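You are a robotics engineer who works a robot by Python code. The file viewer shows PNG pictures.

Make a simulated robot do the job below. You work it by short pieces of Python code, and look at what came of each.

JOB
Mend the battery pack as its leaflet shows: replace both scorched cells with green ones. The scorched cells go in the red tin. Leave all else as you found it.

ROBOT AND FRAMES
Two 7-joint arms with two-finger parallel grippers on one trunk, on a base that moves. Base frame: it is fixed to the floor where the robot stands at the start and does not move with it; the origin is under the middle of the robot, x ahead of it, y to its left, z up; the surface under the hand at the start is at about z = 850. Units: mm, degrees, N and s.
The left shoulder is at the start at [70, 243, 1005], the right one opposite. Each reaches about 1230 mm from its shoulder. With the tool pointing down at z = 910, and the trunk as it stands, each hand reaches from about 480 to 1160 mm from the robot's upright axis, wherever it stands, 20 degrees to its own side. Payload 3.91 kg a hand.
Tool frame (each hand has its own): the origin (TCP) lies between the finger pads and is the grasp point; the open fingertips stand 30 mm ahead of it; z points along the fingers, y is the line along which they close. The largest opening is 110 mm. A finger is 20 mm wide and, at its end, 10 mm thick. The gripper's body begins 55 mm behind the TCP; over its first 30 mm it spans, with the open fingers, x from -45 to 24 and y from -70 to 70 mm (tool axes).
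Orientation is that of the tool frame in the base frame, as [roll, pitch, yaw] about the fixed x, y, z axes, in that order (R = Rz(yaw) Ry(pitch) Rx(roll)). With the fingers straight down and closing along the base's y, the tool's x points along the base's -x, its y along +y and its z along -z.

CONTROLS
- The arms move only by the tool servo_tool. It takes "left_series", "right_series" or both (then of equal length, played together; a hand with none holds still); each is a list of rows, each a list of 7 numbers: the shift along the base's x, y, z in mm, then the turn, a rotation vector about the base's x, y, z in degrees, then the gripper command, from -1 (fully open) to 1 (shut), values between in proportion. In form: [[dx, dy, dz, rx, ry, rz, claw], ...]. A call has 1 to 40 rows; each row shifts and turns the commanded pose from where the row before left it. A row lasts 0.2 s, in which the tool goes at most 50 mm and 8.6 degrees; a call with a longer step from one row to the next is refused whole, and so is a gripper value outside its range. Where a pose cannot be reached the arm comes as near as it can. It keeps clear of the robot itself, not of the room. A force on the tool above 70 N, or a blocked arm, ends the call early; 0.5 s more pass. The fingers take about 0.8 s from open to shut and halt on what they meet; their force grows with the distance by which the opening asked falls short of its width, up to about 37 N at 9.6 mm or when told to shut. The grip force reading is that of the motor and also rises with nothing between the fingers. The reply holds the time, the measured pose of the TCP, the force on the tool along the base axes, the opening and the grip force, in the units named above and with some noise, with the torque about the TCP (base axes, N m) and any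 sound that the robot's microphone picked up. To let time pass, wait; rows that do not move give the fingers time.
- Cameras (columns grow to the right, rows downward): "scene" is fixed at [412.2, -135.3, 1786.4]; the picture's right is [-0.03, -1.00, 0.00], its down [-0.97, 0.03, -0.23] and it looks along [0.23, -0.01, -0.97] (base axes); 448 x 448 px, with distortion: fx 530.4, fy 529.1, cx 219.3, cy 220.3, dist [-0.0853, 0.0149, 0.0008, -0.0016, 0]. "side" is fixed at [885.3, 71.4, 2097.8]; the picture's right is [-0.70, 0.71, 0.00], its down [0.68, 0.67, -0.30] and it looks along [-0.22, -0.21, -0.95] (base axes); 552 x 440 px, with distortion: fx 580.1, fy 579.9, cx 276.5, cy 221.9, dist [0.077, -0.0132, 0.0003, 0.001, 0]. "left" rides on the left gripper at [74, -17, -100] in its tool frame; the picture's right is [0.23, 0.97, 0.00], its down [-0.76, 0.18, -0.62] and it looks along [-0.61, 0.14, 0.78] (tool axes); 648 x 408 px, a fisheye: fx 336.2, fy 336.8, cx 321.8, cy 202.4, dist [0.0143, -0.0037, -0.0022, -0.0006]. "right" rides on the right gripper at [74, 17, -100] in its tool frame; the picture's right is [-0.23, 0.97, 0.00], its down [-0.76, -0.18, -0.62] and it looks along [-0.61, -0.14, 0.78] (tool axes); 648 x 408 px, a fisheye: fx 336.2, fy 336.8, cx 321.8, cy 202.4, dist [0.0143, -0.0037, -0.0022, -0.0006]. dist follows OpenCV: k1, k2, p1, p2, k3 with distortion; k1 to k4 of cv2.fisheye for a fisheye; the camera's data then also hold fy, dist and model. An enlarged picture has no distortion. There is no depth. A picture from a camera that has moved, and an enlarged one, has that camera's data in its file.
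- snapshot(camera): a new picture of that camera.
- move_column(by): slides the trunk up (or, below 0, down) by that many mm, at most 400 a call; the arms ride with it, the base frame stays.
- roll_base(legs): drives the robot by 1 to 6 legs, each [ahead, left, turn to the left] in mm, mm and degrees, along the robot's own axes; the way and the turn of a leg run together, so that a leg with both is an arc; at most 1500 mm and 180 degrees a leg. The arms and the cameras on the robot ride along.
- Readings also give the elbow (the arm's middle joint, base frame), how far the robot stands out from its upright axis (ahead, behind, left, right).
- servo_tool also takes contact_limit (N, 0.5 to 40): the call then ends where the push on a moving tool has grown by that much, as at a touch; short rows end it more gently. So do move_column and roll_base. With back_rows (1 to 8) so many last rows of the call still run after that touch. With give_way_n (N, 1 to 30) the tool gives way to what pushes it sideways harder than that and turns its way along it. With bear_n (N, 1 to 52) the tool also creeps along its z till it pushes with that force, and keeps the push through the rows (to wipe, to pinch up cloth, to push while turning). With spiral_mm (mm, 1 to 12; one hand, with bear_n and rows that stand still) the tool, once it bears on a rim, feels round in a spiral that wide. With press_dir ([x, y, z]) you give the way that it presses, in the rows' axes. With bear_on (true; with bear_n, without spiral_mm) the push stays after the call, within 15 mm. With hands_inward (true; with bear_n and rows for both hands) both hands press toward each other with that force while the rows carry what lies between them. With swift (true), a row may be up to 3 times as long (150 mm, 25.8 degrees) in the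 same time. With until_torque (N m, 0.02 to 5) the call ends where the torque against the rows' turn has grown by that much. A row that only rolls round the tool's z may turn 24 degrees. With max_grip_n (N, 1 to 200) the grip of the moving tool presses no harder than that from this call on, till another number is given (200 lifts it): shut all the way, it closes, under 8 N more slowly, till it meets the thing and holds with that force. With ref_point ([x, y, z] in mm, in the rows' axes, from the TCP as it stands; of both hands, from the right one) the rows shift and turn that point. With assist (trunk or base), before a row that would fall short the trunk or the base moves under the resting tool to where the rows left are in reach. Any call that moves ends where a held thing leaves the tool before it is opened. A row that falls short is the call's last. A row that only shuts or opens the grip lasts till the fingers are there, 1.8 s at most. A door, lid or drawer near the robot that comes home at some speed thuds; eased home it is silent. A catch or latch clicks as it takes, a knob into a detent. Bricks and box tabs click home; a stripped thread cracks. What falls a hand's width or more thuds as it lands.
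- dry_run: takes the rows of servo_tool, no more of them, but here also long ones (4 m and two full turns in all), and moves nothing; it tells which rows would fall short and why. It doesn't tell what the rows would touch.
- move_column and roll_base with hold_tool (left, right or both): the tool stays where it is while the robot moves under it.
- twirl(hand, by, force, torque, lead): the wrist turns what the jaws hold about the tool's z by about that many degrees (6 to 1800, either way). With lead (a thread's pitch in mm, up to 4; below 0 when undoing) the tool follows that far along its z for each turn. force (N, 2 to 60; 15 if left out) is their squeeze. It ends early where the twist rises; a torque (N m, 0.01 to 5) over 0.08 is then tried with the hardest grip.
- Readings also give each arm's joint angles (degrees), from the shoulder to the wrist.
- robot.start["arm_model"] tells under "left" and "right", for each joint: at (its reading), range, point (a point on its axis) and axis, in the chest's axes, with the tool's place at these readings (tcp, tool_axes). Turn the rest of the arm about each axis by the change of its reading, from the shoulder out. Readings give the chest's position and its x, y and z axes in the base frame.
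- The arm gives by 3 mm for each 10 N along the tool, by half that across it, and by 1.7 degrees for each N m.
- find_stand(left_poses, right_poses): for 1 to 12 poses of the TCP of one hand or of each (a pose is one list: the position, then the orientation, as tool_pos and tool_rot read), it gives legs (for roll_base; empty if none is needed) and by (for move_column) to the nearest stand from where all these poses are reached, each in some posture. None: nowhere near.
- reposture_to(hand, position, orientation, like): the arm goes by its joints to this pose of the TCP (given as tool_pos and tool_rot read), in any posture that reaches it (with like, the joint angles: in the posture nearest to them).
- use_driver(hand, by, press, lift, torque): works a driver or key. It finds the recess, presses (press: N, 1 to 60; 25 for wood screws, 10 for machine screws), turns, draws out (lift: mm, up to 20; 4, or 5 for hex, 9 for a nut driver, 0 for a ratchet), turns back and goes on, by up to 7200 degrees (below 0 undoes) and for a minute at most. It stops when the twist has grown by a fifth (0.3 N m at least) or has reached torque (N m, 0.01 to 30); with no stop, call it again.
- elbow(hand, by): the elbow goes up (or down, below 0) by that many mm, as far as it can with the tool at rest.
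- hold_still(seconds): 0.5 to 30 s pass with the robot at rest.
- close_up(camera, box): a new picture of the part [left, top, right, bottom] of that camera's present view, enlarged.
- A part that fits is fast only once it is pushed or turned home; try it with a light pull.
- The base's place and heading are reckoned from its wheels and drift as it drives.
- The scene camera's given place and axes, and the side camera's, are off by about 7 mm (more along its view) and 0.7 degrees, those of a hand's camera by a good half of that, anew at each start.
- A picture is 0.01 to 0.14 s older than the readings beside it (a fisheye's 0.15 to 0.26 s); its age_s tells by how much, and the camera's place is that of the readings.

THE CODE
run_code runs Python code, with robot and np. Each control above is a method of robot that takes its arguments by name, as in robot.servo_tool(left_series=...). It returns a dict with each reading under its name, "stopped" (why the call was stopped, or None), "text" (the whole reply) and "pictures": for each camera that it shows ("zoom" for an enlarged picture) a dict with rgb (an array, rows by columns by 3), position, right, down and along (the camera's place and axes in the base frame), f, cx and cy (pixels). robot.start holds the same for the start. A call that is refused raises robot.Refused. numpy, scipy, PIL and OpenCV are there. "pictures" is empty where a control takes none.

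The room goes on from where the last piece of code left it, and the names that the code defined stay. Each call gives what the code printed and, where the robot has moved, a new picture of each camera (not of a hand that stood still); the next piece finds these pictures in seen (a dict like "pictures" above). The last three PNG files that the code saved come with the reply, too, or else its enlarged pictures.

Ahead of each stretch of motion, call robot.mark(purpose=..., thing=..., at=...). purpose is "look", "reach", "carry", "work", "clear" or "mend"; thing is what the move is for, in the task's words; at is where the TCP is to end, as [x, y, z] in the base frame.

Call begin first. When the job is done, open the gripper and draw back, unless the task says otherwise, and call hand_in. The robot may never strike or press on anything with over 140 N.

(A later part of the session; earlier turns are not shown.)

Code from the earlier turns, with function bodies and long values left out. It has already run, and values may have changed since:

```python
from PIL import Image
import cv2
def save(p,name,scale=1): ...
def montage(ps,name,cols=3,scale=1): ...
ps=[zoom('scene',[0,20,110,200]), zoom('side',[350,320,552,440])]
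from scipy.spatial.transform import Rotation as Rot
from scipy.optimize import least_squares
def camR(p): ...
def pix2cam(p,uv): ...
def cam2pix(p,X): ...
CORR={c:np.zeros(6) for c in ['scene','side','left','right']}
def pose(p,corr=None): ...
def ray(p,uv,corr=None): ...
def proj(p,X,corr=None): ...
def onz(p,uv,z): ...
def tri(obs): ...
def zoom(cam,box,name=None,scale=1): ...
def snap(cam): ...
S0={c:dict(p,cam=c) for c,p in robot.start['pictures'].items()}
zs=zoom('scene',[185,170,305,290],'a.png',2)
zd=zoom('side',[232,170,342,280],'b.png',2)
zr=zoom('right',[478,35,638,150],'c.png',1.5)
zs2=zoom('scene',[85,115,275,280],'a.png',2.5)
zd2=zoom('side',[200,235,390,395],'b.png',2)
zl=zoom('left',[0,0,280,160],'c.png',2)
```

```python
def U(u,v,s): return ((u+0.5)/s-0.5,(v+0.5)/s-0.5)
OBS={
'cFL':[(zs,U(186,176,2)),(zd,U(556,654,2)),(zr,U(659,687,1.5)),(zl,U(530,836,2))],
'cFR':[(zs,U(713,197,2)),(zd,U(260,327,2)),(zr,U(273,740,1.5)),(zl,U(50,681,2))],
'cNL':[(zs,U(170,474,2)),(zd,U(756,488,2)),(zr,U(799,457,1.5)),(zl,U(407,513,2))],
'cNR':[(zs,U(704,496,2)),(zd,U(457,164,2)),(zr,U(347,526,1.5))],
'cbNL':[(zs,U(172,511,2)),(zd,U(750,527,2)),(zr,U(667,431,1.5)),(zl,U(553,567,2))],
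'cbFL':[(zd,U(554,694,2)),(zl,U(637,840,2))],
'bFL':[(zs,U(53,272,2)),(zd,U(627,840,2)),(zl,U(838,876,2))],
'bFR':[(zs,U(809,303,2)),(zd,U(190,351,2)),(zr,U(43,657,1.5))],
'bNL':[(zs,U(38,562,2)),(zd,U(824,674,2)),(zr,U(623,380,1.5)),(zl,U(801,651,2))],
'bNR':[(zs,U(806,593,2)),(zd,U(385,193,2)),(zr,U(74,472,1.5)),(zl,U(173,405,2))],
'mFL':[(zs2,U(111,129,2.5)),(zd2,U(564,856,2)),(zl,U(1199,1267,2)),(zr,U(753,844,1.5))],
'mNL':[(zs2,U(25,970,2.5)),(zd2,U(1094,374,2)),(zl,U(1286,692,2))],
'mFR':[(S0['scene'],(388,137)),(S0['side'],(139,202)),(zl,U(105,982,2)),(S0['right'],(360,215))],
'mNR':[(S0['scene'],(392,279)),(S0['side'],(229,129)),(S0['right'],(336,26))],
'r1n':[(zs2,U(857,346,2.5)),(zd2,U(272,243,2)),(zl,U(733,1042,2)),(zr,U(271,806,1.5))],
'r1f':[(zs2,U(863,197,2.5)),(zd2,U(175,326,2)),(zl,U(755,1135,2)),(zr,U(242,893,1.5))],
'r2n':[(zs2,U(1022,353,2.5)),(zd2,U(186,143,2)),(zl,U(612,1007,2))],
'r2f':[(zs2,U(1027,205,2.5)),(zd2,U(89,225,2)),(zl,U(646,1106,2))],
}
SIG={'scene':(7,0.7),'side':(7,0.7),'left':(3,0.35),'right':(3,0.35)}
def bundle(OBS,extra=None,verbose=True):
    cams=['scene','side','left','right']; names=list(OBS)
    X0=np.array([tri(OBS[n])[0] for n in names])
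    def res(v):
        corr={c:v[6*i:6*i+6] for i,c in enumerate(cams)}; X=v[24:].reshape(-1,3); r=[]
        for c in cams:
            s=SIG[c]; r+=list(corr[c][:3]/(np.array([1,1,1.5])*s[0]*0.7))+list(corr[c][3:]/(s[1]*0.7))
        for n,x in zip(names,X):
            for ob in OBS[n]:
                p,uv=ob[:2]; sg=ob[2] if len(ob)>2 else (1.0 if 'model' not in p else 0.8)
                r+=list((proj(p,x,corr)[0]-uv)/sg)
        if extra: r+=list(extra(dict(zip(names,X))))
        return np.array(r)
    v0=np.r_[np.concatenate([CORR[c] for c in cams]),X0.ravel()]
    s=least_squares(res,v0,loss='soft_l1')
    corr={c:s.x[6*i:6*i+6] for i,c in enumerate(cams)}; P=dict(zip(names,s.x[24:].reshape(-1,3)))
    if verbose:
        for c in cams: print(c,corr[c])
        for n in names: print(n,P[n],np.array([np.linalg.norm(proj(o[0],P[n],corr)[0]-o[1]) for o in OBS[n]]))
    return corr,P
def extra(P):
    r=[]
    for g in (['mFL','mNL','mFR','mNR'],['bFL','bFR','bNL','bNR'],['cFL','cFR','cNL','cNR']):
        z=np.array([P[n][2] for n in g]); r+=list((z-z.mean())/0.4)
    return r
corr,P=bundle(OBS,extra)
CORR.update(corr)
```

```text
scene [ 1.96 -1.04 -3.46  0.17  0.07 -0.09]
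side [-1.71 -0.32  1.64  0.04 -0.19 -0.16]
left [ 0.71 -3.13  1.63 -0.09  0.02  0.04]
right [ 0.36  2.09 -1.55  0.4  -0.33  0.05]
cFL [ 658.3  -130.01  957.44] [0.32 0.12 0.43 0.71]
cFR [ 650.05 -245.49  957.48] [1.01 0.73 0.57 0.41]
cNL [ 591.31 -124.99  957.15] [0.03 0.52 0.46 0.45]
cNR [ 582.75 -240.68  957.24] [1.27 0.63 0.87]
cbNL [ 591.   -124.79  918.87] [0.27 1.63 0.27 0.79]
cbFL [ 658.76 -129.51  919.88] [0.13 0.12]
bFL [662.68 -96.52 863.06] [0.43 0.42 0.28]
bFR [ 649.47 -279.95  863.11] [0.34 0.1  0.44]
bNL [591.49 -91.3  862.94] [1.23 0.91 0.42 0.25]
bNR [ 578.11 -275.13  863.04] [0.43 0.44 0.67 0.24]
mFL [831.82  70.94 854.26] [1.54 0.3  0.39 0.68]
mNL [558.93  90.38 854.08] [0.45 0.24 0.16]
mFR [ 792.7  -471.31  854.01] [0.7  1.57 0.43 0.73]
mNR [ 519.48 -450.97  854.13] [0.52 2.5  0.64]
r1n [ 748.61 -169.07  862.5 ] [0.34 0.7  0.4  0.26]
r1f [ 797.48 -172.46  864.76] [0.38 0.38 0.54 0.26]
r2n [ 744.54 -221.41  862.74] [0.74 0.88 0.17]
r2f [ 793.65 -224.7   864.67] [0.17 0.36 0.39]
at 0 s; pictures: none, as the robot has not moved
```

```python
YAW=-4.15
C0=np.mean([P[n] for n in ['cFL','cFR','cNL','cNR']],0); C0[2]=0
Rp=Rot.from_euler('z',YAW,degrees=True).as_matrix()
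def W(x,y,z): return C0+Rp@np.array([x,y,z],float)
def L(X): return (np.array(X)-C0)@Rp
for n in P: print(n,L(P[n]))
print('handle')
for o in ([(zs,U(347,294,2)),(zd,U(545,459,2)),(zr,U(627,637,1.5)),(zl,U(250,644,2))],
          [(zs,U(545,301,2)),(zd,U(440,340,2)),(zr,U(471,655,1.5)),(zl,U(45,572,2))],
          [(zs,U(345,339,2)),(zd,U(575,436,2)),(zr,U(639,599,1.5)),(zl,U(230,590,2))],
          [(zs,U(543,346,2)),(zd,U(467,319,2)),(zr,U(480,620,1.5)),(zl,U(17,518,2))]):
    X,e=tri(o); print(L(X),e)
print('cells')
for z in (863.2,):
  for uv in [(142,704),(122,915),(516,720),(502,932),(110,740),(169,742),(96,900),(153,902),(484,755),(542,757),(474,920),(532,922)]:
    print(uv,L(onz(zs2,U(*uv,2.5),z)))
print('rails')
for uv in [(96,772),(91,850),(172,776),(166,852),(222,778),(216,854),(471,790),(467,866),(546,793),(542,869),(126,475),(122,549),(564,493),(561,567)]:
    print(uv,L(onz(zs2,U(*uv,2.5),858)))
print('small holder',L(onz(S0['scene'],(311.5,258),860)))
zt=zoom('left',[320,185,460,295],'a.png'); zt2=zoom('scene',[0,20,110,200],'b.png',2)
```

```text
cFL [ 33.59  57.87 957.44]
cFR [ 33.73 -57.91 957.48]
cNL [-33.58  58.02 957.15]
cNR [-33.74 -57.98 957.24]
cbNL [-33.9   58.21 918.87]
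cbFL [ 34.02  58.39 919.88]
bFL [ 35.54  91.59 863.06]
bFR [ 35.64 -92.32 863.11]
bNL [-35.84  91.64 862.94]
bNR [-35.88 -92.67 863.04]
mFL [192.12 270.84 854.26]
mNL [-81.46 270.48 854.08]
mFR [ 192.34 -272.81  854.01]
mNR [ -81.63 -272.3   854.13]
r1n [126.5   25.44 862.5 ]
r1f [175.49  25.6  864.76]
r2n [126.22 -27.05 862.74]
r2f [175.45 -26.78 864.67]
handle
[  4.9   21.11 973.35] [0.92 0.45 0.56 0.13]
[  4.54 -20.69 972.65] [0.34 0.17 0.15 0.19]
[ -5.12  21.   971.3 ] [0.6  0.31 0.28 0.3 ]
[ -4.91 -20.91 970.93] [0.12 0.18 0.47 0.51]
cells
(142, 704) [  0.48 240.38 863.2 ]
(122, 915) [-65.05 240.38 863.2 ]
(516, 720) [  0.43 125.44 863.2 ]
(502, 932) [-65.26 125.46 863.2 ]
(110, 740) [-11.23 249.12 863.2 ]
(169, 742) [-11.08 231.03 863.2 ]
(96, 900) [-60.82 248.66 863.2 ]
(153, 902) [-60.69 231.4  863.2 ]
(484, 755) [-10.96 134.51 863.2 ]
(542, 757) [-10.81 116.76 863.2 ]
(474, 920) [-61.97 134.14 863.2 ]
(532, 922) [-61.82 116.62 863.2 ]
rails
(96, 772) [-20.33 253.67 858.  ]
(91, 850) [-44.65 252.87 858.  ]
(172, 776) [-20.57 230.26 858.  ]
(166, 852) [-44.28 229.96 858.  ]
(222, 778) [-20.53 214.89 858.  ]
(216, 854) [-44.24 214.68 858.  ]
(471, 790) [-20.97 138.33 858.  ]
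(467, 866) [-44.63 137.96 858.  ]
(546, 793) [-20.91 115.31 858.  ]
(542, 869) [-44.56 115.07 858.  ]
(126, 475) [ 75.15 253.37 858.  ]
(122, 549) [ 50.99 252.36 858.  ]
(564, 493) [ 75.24 115.59 858.  ]
(561, 567) [ 51.13 115.07 858.  ]
small holder [ -49.51 -125.82  860.  ]
at 0 s; pictures: a.png, b.png
```

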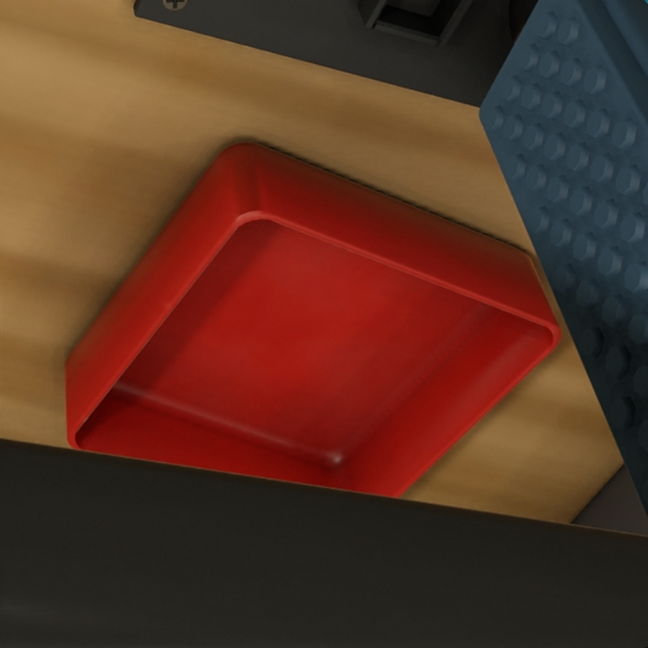

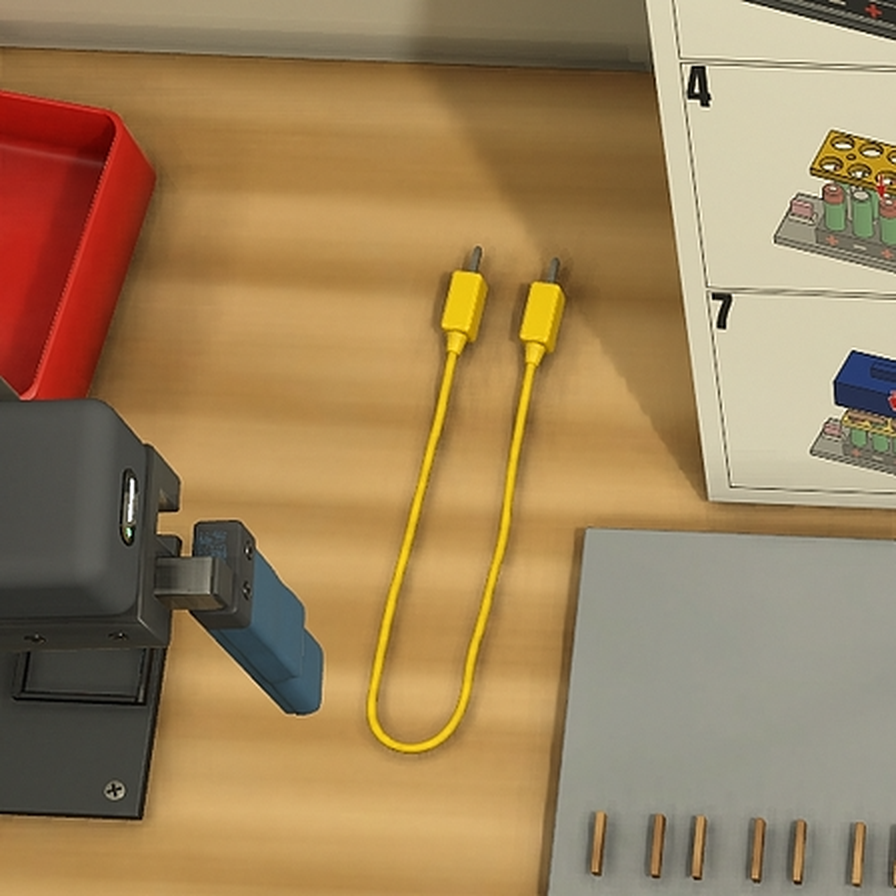

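```python
X,e=tri([(zt,(72,445)),(zt2,U(116,115,2))]); print('tin far right top',X,e)
zr_=X[2]
for uv in [(243,212),(560,332),(70,447)]: print(onz(zt,uv,zr_))
for uv in [(238,143),(530,255),(68,372),(336,462)]: print('bot',onz(zt,uv,852))
# leaflet board
print('leaflet bottom', onz(S0['scene'],(130,118),850), onz(S0['scene'],(349,128),850))
zb=zoom('side',[30,215,300,440],'a.png',2)
print(onz(S0['side'],(275,380),850),onz(S0['side'],(161,231),850))
zlf=zoom('right',[390,170,648,380],'b.png',1.5)
zlf2=zoom('left',[0,90,220,390],'c.png',1.5)
```

```text
tin far right top [999.68 253.89 886.88] [0.81 0.81]
[878.52 278.88 886.88]
[905.91 401.98 886.88]
[1001.5   254.29  886.88]
bot [877.6  281.59 852.  ]
bot [902.86 400.26 852.  ]
bot [999.26 254.22 852.  ]
bot [1026.8   374.46  852.  ]
leaflet bottom [846.07  20.27 850.  ] [ 813.99 -399.82  850.  ]
[850.39  25.65 850.  ] [ 803.52 -382.36  850.  ]
at 0 s; pictures: a.png, b.png, c.png
```

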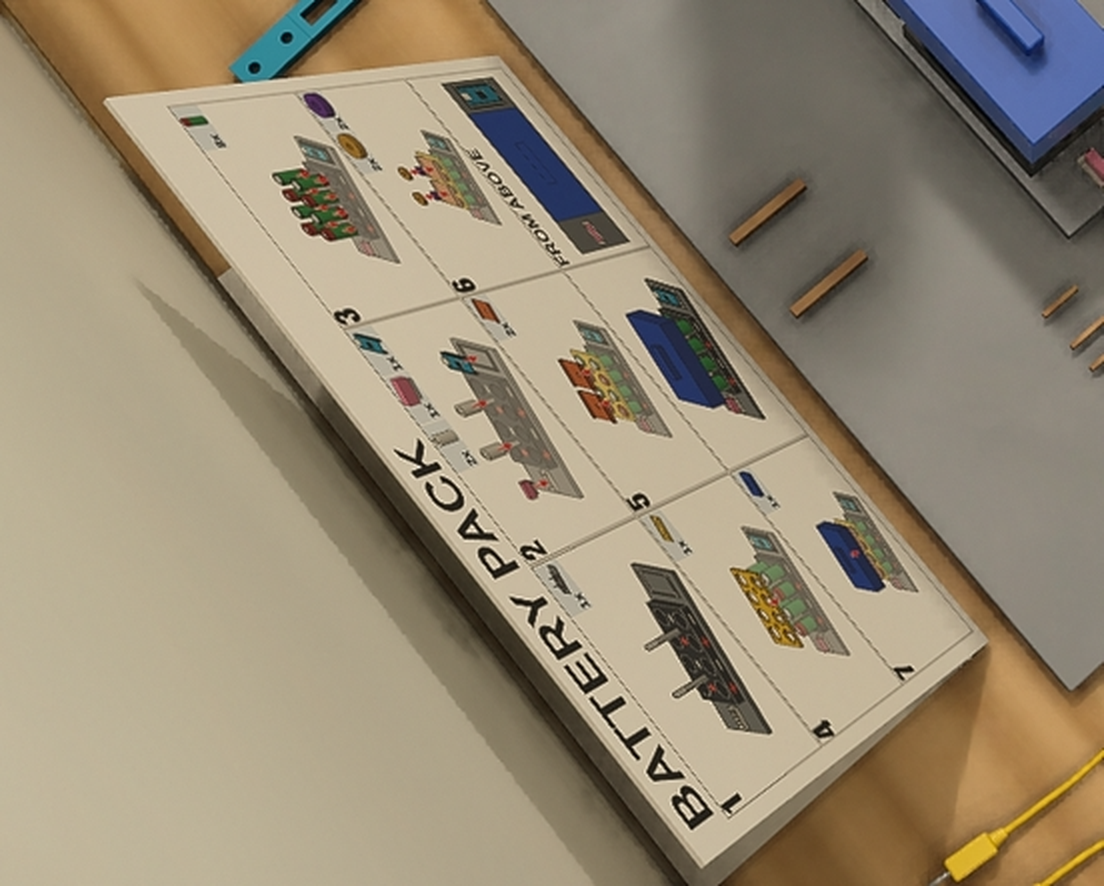

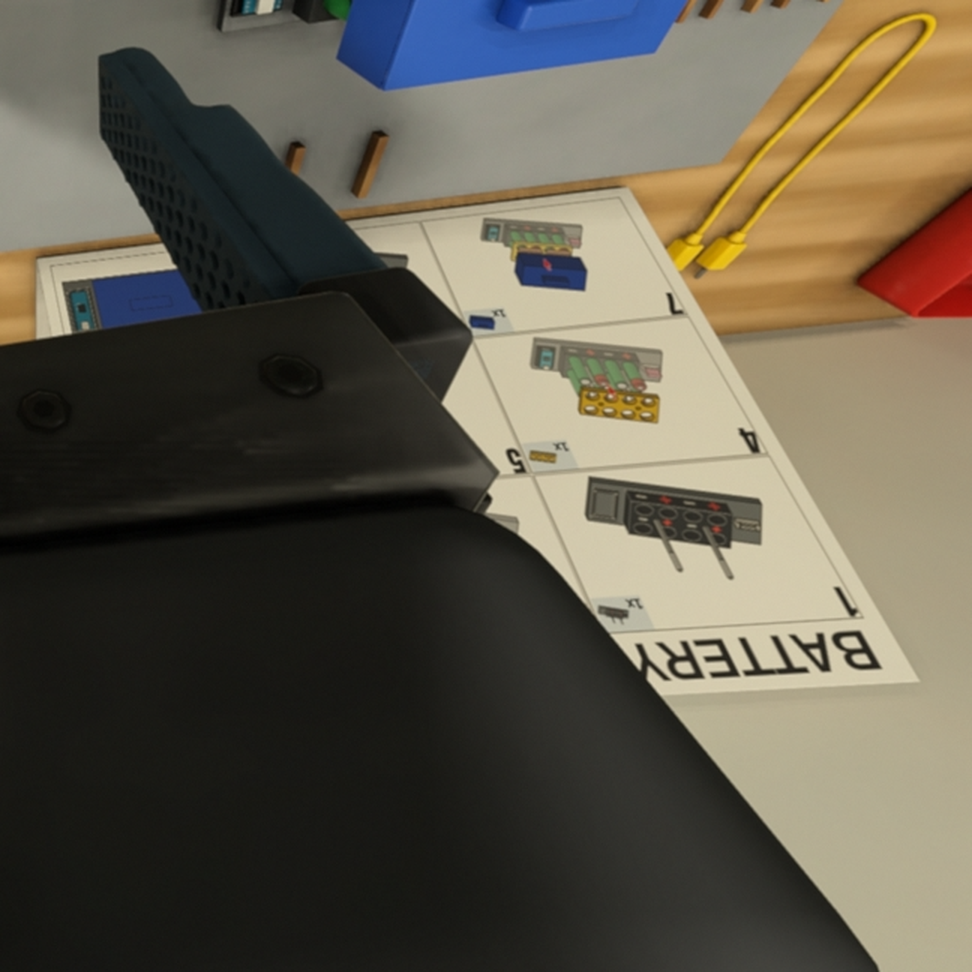

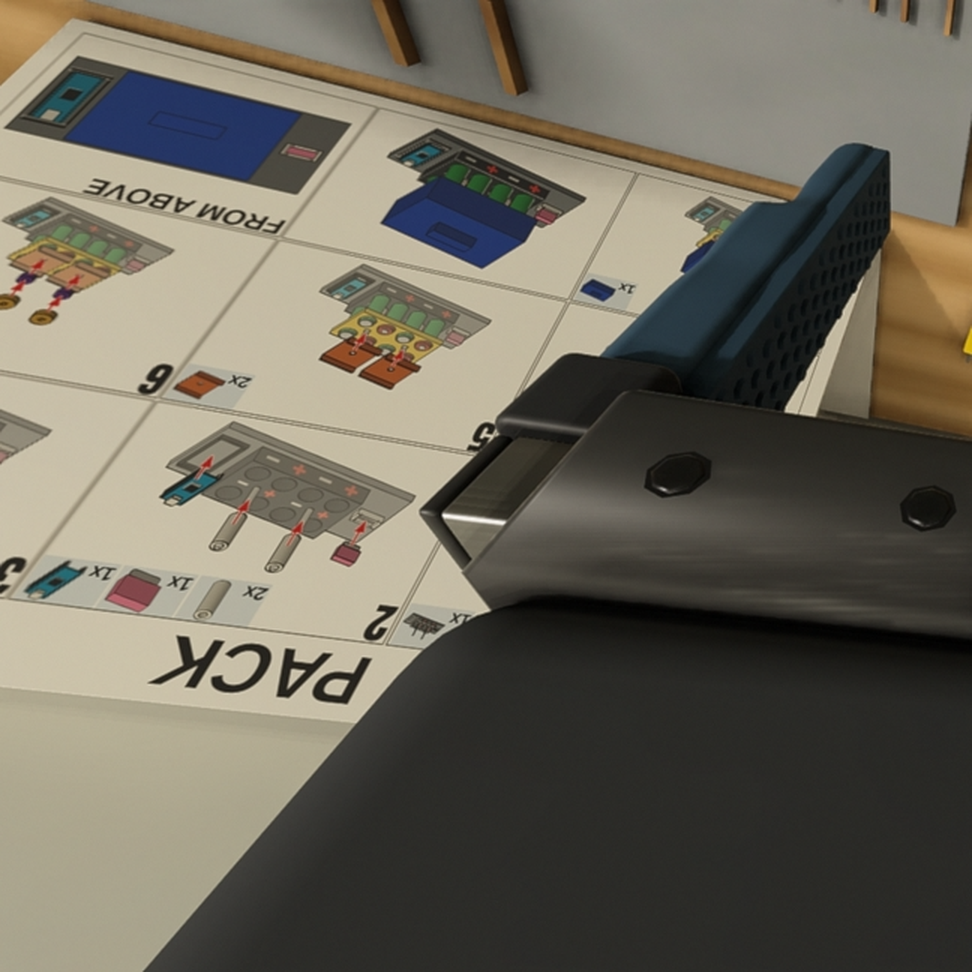

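```python
X,e=tri([(zb,U(702,866,2)),(zlf,U(918,682,1.5))]); print('leaflet top left',X,e, L(X))
ps=[zoom('scene',b) for b in [[298,0,342,36],[222,40,262,78]]]
montage(ps,'a.png',2,1.6)
ps=[zoom('scene',b) for b in [[298,42,342,82],[143,36,187,76]]]
montage(ps,'b.png',2,1.6)
ps=[zoom('left',b) for b in [[30,185,75,225],[0,225,60,290]]]
montage(ps,'c.png',2,1.1)
```

```text
leaflet top left [ 996.05   13.23 1112.02] [0.14 0.14] [ 360.1   225.17 1112.02]
at 0 s; pictures: a.png, b.png, c.png
```

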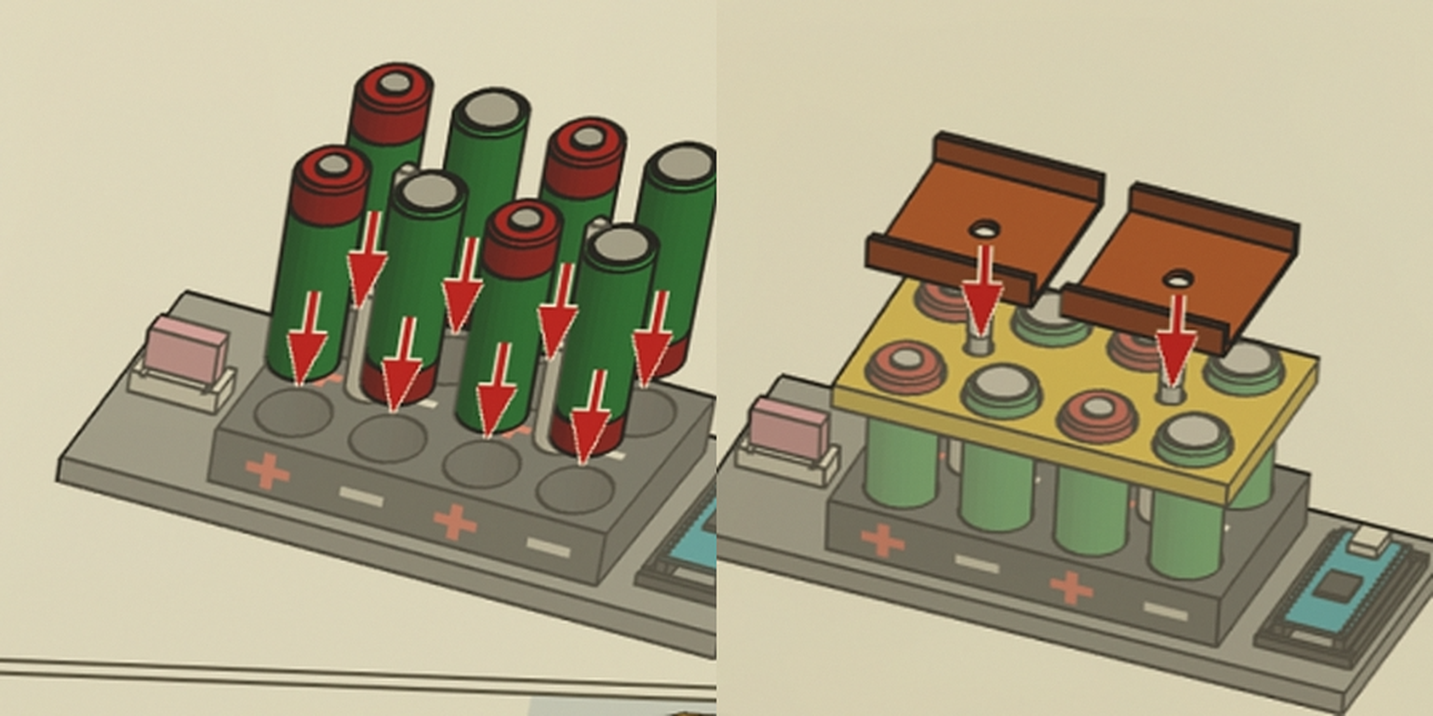

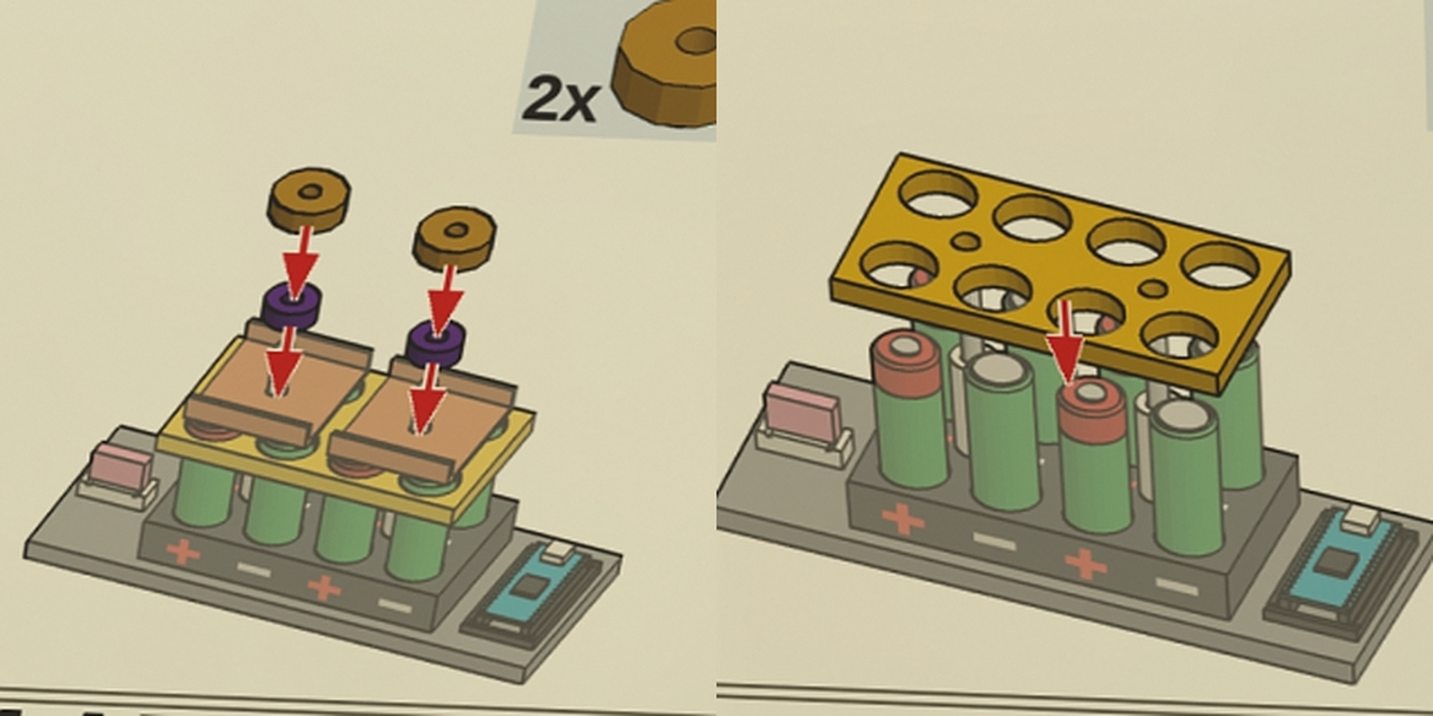

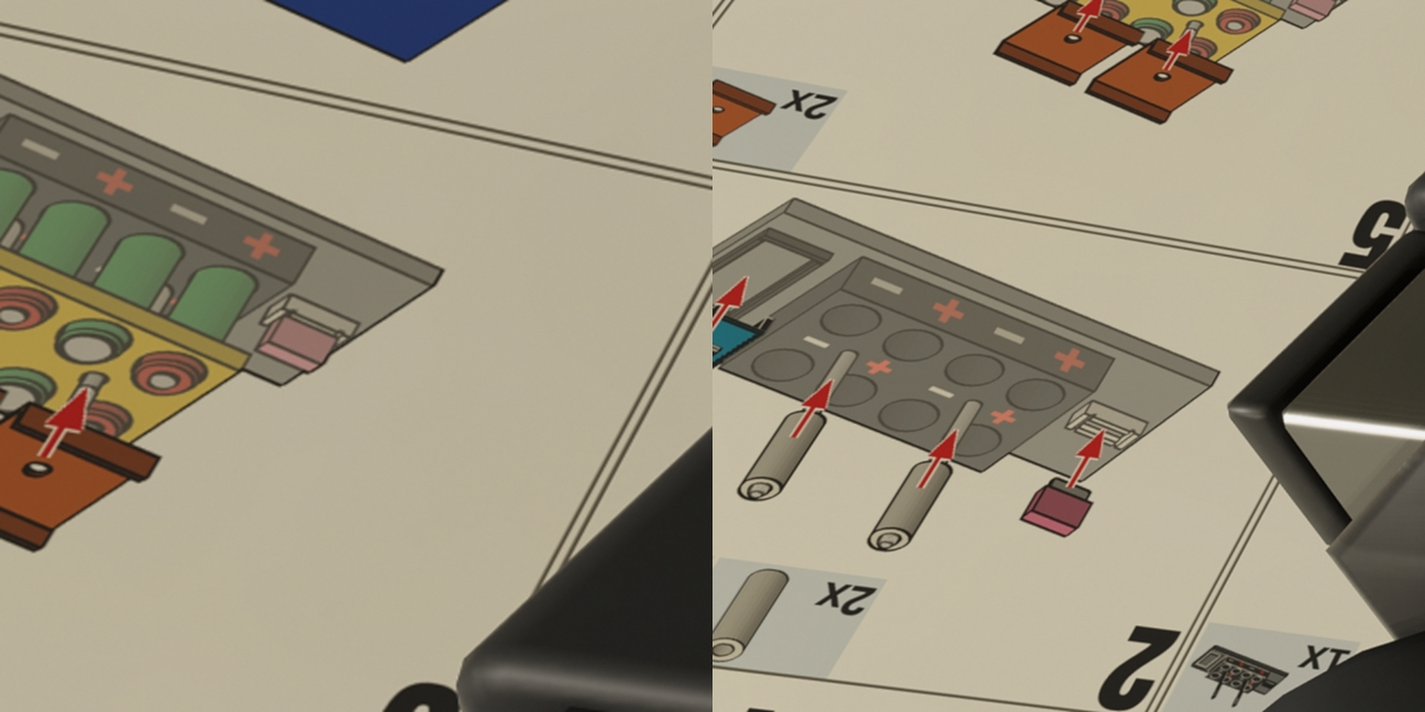

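```python
ST=dict(robot.start)
R0=np.diag([-1.,1,-1])
def Rz(a): return Rot.from_euler('z',a,degrees=True).as_matrix()
def Rx(a): return Rot.from_euler('x',a,degrees=True).as_matrix()
def Ry(a): return Rot.from_euler('y',a,degrees=True).as_matrix()
def RD(a): return Rz(YAW+a)@R0
def cur(h,st=None):
    st=st or ST
    return np.array(st[h+'_tool_pos'],float),Rot.from_euler('xyz',st[h+'_tool_rot'],degrees=True).as_matrix()
def rv(R): return np.degrees(Rot.from_matrix(R).as_rotvec())
def dry(h,poses,g=-1):
    p,R=cur(h); rows=[]
    for q,Q in poses:
        rows.append([*(np.array(q)-p),*rv(Q@R.T),g]); p,R=np.array(q),Q
    r=robot.dry_run(**{h+'_series':[[float(x) for x in r] for r in rows]}); return r
r=dry('right',[(W(0,0,1050),RD(-90)),(W(0,0,990),RD(-90)),(W(140,-200,1050),RD(-90)),(W(140,-200,920),RD(-90)),(W(-10,-170,885),RD(-90)),(W(150,0,1000),RD(-90)),(W(150,0,890),RD(-90))])
print(r['text']); print(r.keys())
r=dry('right',[(W(0,0,1050),RD(90)),(W(0,0,990),RD(90))])
print(r['text'])
r=dry('left',[(W(0,40,1050),RD(90)),(W(-16,39,950),RD(90)),(W(-16,39,1050),RD(90)),([953,328,1000],RD(90)),([953,328,920],RD(90))])
print(r['text'])
```

```text
every row is in reach
dict_keys(['stopped', 'text', 'every row is in reach', 'pictures'])
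right hand would fall short: row 1, 2 (row 1: joint 6, 7 at its end (1 is at the shoulder); short by 82.0 mm and 23.0 degrees; another posture of the arm reaches the last pose; with assist the robot looks for a place from which the rows are in reach)
every row is in reach
at 0 s; pictures: scene, side
```

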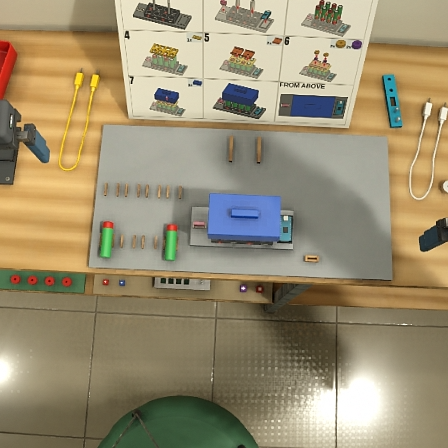

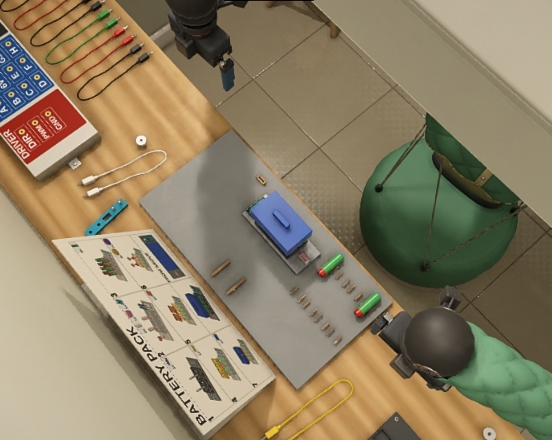

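```python
from scipy.spatial.transform import Slerp
GRIP={'left':-1.0,'right':-1.0}
LOG=[]
def gw(w): return float(np.clip(1-w/55.0,-1,1))
def upd(r,show=True,h=None):
    global ST,LAST
    LAST=r
    for k,v in r.items():
        if k not in('pictures','text'): ST[k]=v
    LOG.append({k:v for k,v in r.items() if k!='pictures'})
    if show:
        for hh in ([h] if h else ['left','right']):
            p,R=cur(hh)
            print(f"t={ST['time']} {hh} L={L(p)} rot={rv(Rp.T@R@R0.T@np.eye(3))} F={Rp.T@np.array(ST[hh+'_force'])} T={Rp.T@np.array(ST[hh+'_ft_torque'])} w={ST[hh+'_width']} gf={ST[hh+'_grasp_force']} stop={r.get('stopped')}")
        ex=[l for l in r['text'].split('\n') if not any(l.startswith(s) for s in ('time','left_','right_','trunk travel','robot x','stands out','chest '))]
        if ex: print('   ',ex)
    return r
def plan(p0,Q0,g0,wps,v=200,w=38,blend=30,gwin=(0.0,0.8),g=None,ease=True):
    # wps: list of (pos,R or None). Rounded corners, eased ends.
    ps=[np.array(p0,float)]; Rs=[Q0]
    for q,Q in wps:
        ps.append(np.array(q,float)); Rs.append(Rs[-1] if Q is None else Q)
    n=len(ps)-1
    sl=Slerp(np.arange(n+1),Rot.from_matrix(np.array(Rs)))
    pts=[ps[0]]; par=[0.0]
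    bl=blend if hasattr(blend,'__len__') else [blend]*n
    for i in range(1,n):
        a=ps[i]-ps[i-1]; b=ps[i+1]-ps[i]; la=max(np.linalg.norm(a),1e-6); lb=max(np.linalg.norm(b),1e-6)
        fa=min(bl[i-1]/la,0.5 if i>1 else 0.9); fb=min(bl[i-1]/lb,0.5 if i<n-1 else 0.9)
        A=ps[i]-a*fa; B=ps[i]+b*fb
        s0,q0=par[-1],pts[-1]
        for t in np.linspace(0,1,40)[1:]: pts.append(q0+(A-q0)*t); par.append(s0+(i-fa-s0)*t)
        for t in np.linspace(0,1,40)[1:]:
            pts.append((1-t)**2*A+2*t*(1-t)*ps[i]+t*t*B); par.append((1-t)**2*(i-fa)+2*t*(1-t)*i+t*t*(i+fb))
    s0,q0=par[-1],pts[-1]
    for t in np.linspace(0,1,40)[1:]: pts.append(q0+(ps[-1]-q0)*t); par.append(s0+(n-s0)*t)
    pts=np.array(pts); par=np.clip(np.array(par),0,n); RR=sl(par)
    dt=np.maximum(np.linalg.norm(np.diff(pts,axis=0),axis=1)/v,np.degrees((RR[1:]*RR[:-1].inv()).magnitude())/w)+1e-9
    T=np.r_[0,np.cumsum(dt)]; tot=T[-1]
    N=max(1,int(np.ceil(tot/0.2)))
    if ease:
        N+=2 if N>2 else 1
        wt=np.array([min(1,0.33*(k+1),0.33*(N-k)) if N>4 else min(1,0.5*(k+1),0.5*(N-k)) for k in range(N)])
        while tot*wt.max()/wt.sum()>0.2*1.05:
            N+=1; wt=np.array([min(1,0.33*(k+1),0.33*(N-k)) for k in range(N)])
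    else: wt=np.ones(N)
    tt=np.r_[0,np.cumsum(wt)]/wt.sum()*tot
    P_=np.c_[[np.interp(tt,T,pts[:,k]) for k in range(3)]].T; R_=sl(np.clip(np.interp(tt,T,par),0,n))
    rows=[]
    for k in range(N):
        f=np.clip(((k+1)/N-gwin[0])/max(gwin[1]-gwin[0],1e-6),0,1)
        gg=g0 if g is None else g0+(g-g0)*f
        rows.append([float(x) for x in [*(P_[k+1]-P_[k]),*np.degrees((R_[k+1]*R_[k].inv()).as_rotvec()),gg]])
    return rows
def servo(h,rows,show=True,**kw):
    r=None
    for i in range(0,len(rows),40):
        r=robot.servo_tool(**{h+'_series':rows[i:i+40]},**kw)
        GRIP[h]=rows[min(i+39,len(rows)-1)][6]
        upd(r,show,h)
        if r['stopped']: break
    return r
def go(h,wps,g=None,v=200,w=38,blend=30,gwin=(0,0.8),tail=0,ease=True,show=True,**kw):
    p,R=cur(h); rows=plan(p,R,GRIP[h],wps,v,w,blend,gwin,g,ease)
    rows+=[[0,0,0,0,0,0,rows[-1][6]]]*tail
    return servo(h,rows,show,**kw)
def grip(h,g,n=1,**kw): return servo(h,[[0,0,0,0,0,0,g]]*n,**kw)
def mark(purpose,thing,at): robot.mark(purpose=purpose,thing=thing,at=[float(round(x,1)) for x in at])
mark('reach','battery pack cover',W(0,0,990))
r=go('right',[(W(0,-25,1075),RD(-90)),(W(0,0,1020),RD(-90))],g=gw(30),tail=0)
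print(ST['right_joint angles'],ST['chest position'])
zr1=zoom('right',[200,20,440,260],'a.png',1.5)
```

```text
t=4.5 right L=[  -2.23    0.23 1022.3 ] rot=[ -0.31  -0.   -89.75] F=[-0.19 -0.11  0.3 ] T=[ 0.01  0.01 -0.02] w=30.5 gf=0.0 stop=None
    ["right joints allow a turn about the tool's z of: [210.0, -160.0]"]
[125.6, 49.5, -106.7, 120.4, -65.4, 88.7, -18.7] [10.9, -0.2, 1004.4]
at 5 s; pictures: scene, right, side, a.png
```

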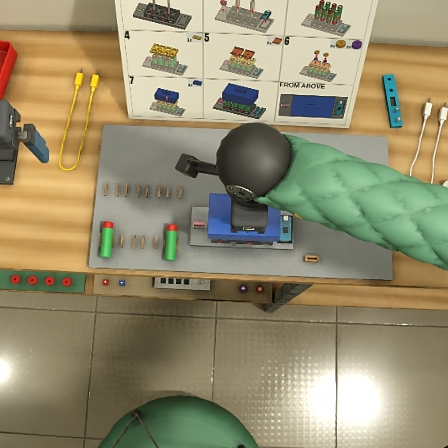

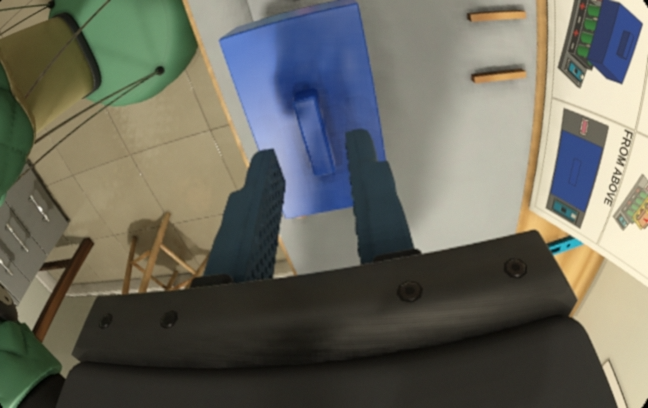

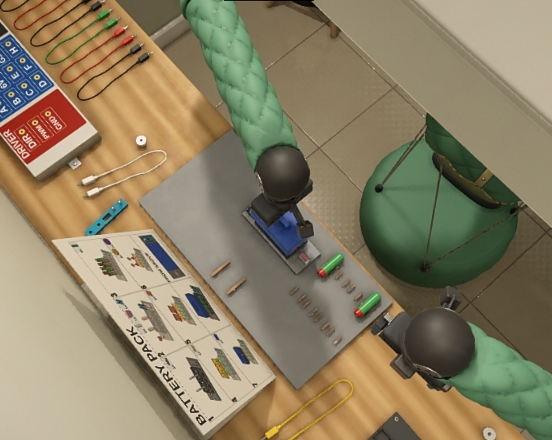

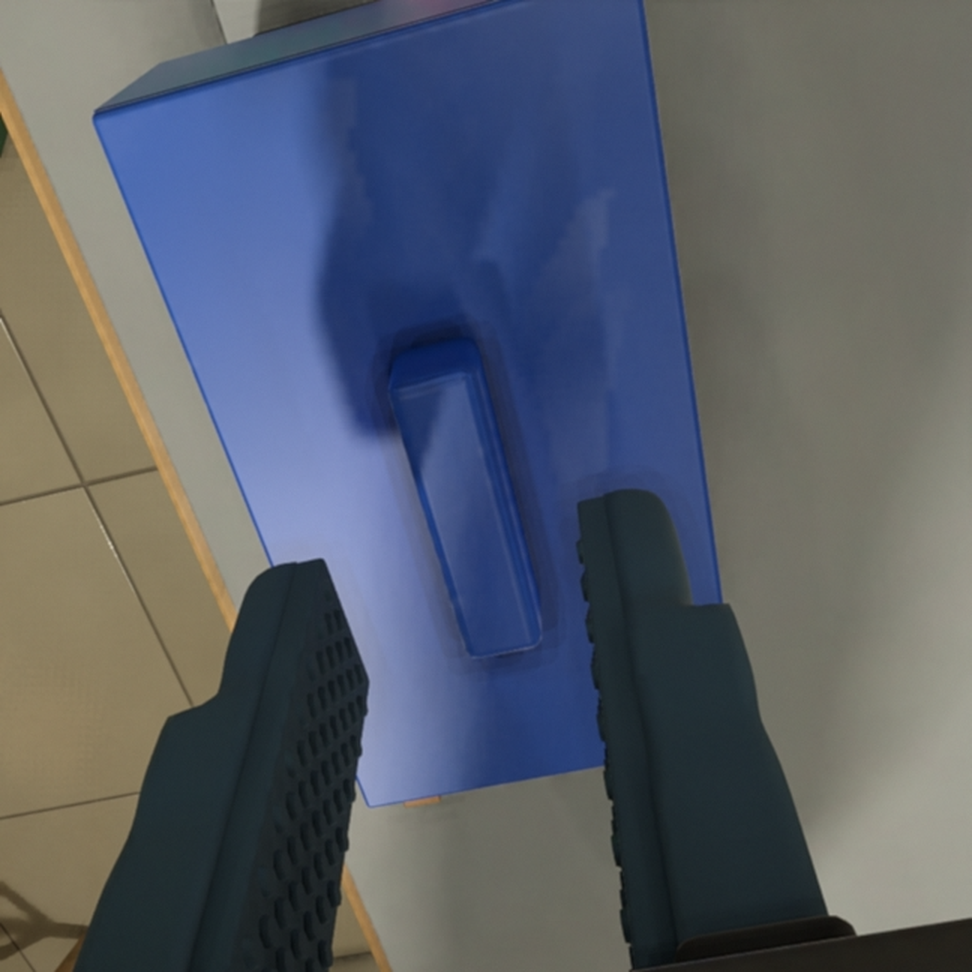

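```python
r=robot.snapshot(camera='right'); print(r['text'])
zr1b=zoom('right',[190,0,420,230],'b.png',1.5)
def draw(p,pts,name,scale=1.5,lines=()):
    im=cv2.resize(p['rgb'],None,fx=scale,fy=scale,interpolation=cv2.INTER_CUBIC).copy()
    def q(X): return np.round(((proj(p,X)+0.5)*scale-0.5)*16).astype(int)
    if len(pts):
        for u in q(np.array(pts)): cv2.circle(im,tuple(int(a) for a in u),3*16,(255,255,0),1,cv2.LINE_AA,4)
    for ln in lines: cv2.polylines(im,[q(np.array(ln)).astype(np.int32)],False,(255,0,255),1,cv2.LINE_AA,4)
    if name: Image.fromarray(im).save(name)
    return im
p,R=cur('right')
tips=[p+R@np.array([x,y,30]) for x in(-10,10) for y in(-15.25,15.25,-25.25,25.25)]
draw(zr1b,[P[n] for n in ['cFL','cFR','cNL','cNR','cbNL','cbFL']]+tips,'a.png')
print(R.T@(zr1b['position']-p))
```

```text
taken
[ 74.31  18.52 -99.43]
at 5 s; pictures: b.png, a.png
```

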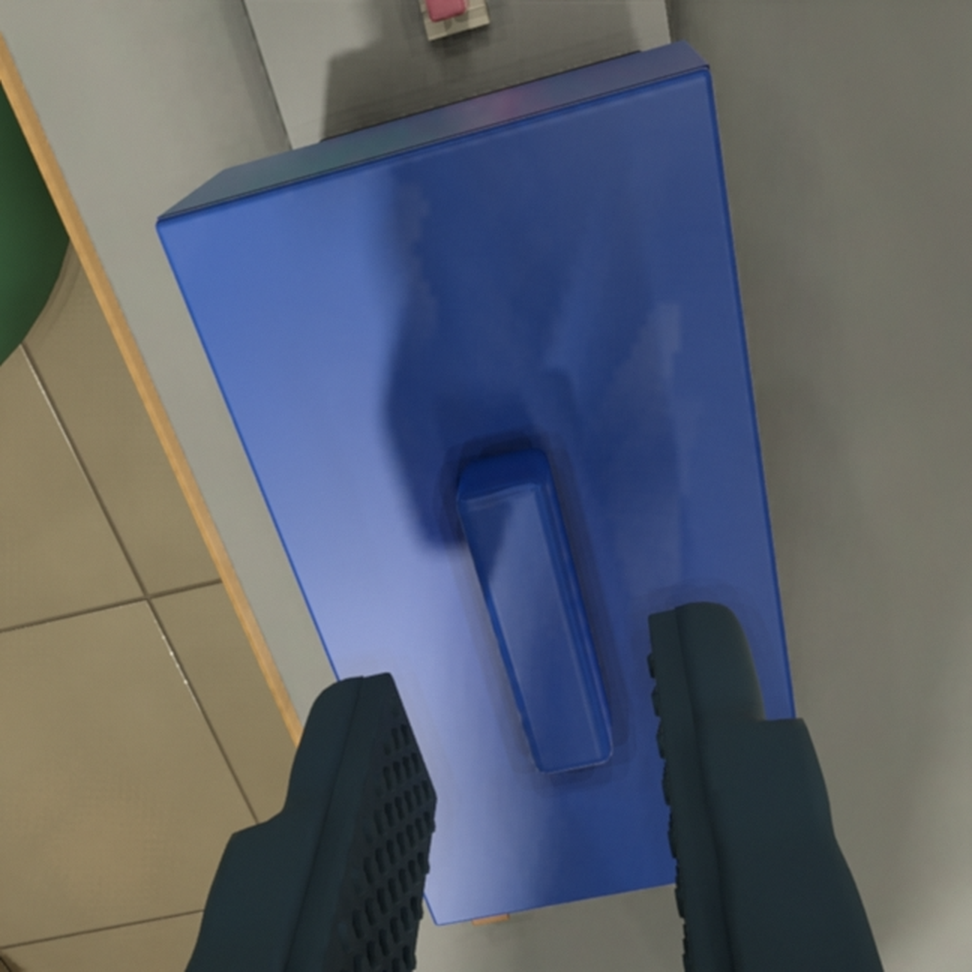

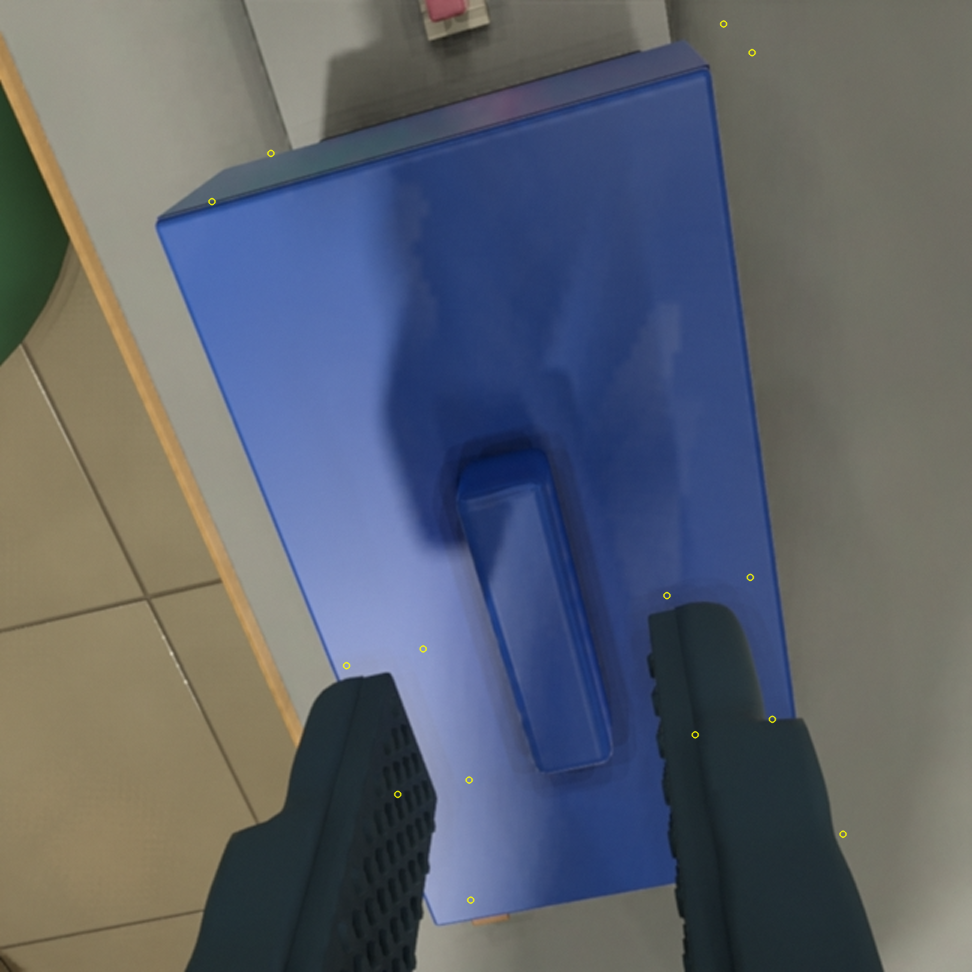

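```python
for i in range(3):
    s=snap('right'); print(s['position'],np.round(s['along'],4).tolist(),np.round(s['right'],4).tolist())
print(r.keys())
r=robot.hold_still(seconds=0.5); upd(r); print(r['text'])
s=snap('right'); p,R=cur('right'); print(s['position'],R.T@(s['position']-p), R.T@camR(s))
```

```text
[ 642.3 -111.7 1121.4] [-0.1892, -0.5982, -0.7786] [0.955, -0.2966, -0.0042]
[ 642.3 -111.7 1121.4] [-0.1892, -0.5982, -0.7786] [0.955, -0.2966, -0.0042]
[ 642.3 -111.7 1121.4] [-0.1892, -0.5982, -0.7786] [0.955, -0.2966, -0.0042]
dict_keys(['stopped', 'text', 'taken', 'pictures'])
t=5.1 left L=[  31.23  344.76 1129.8 ] rot=[0.1  0.   4.05] F=[0.  0.  0.2] T=[ 0.   -0.05  0.03] w=109.5 gf=0.1 stop=None
t=5.1 right L=[  -2.12    0.14 1022.1 ] rot=[ -0.31  -0.   -89.75] F=[1.04 0.88 1.2 ] T=[-0.03 -0.04 -0.03] w=30.5 gf=0.0 stop=None
time: 5.1
left_tool_pos: [676.7, 156.3, 1129.8]
left_tool_rot: [179.9, 0.0, 179.9]
left_force: [0.0, 0.0, 0.2]
left_mean force: [0.19, 0.07, -0.19]
left_ft_torque: [0.0, -0.05, 0.03]
left_width: 109.5
left_grasp_force: 0.1
left_joint angles: [101.1, 40.7, -67.6, 106.6, -72.4, 115.3, -108.5]
left_elbow: [491.3, 569.1, 1104.8]
right_tool_pos: [618.5, -185.0, 1022.1]
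right_tool_rot: [-179.8, 0.2, 86.1]
right_force: [1.1, 0.8, 1.2]
right_mean force: [0.12, 0.33, -0.12]
right_ft_torque: [-0.03, -0.04, -0.03]
right_width: 30.5
right_grasp_force: 0.0
right_joint angles: [125.6, 49.5, -106.7, 120.4, -65.4, 88.7, -18.7]
right_elbow: [384.0, -634.5, 1215.7]
trunk travel left (down, up): [-450.0, 490.0]
robot x, y, heading: [0.6, 1.8, -0.1]
stands out: [735.0, 270.0, 661.0, 719.0]
chest position: [11.0, -0.2, 1004.4]
chest axes: [[1.0, 0.0, -0.0091], [0.0, 1.0, 0.0004], [0.0091, -0.0004, 1.0]]
[ 642.4 -111.7 1121.2] [ 74.41  18.51 -99.43] [[-0.23 -0.76 -0.61]
 [ 0.97 -0.18 -0.15]
 [ 0.   -0.62  0.78]]
at 5 s; pictures: scene, side
```

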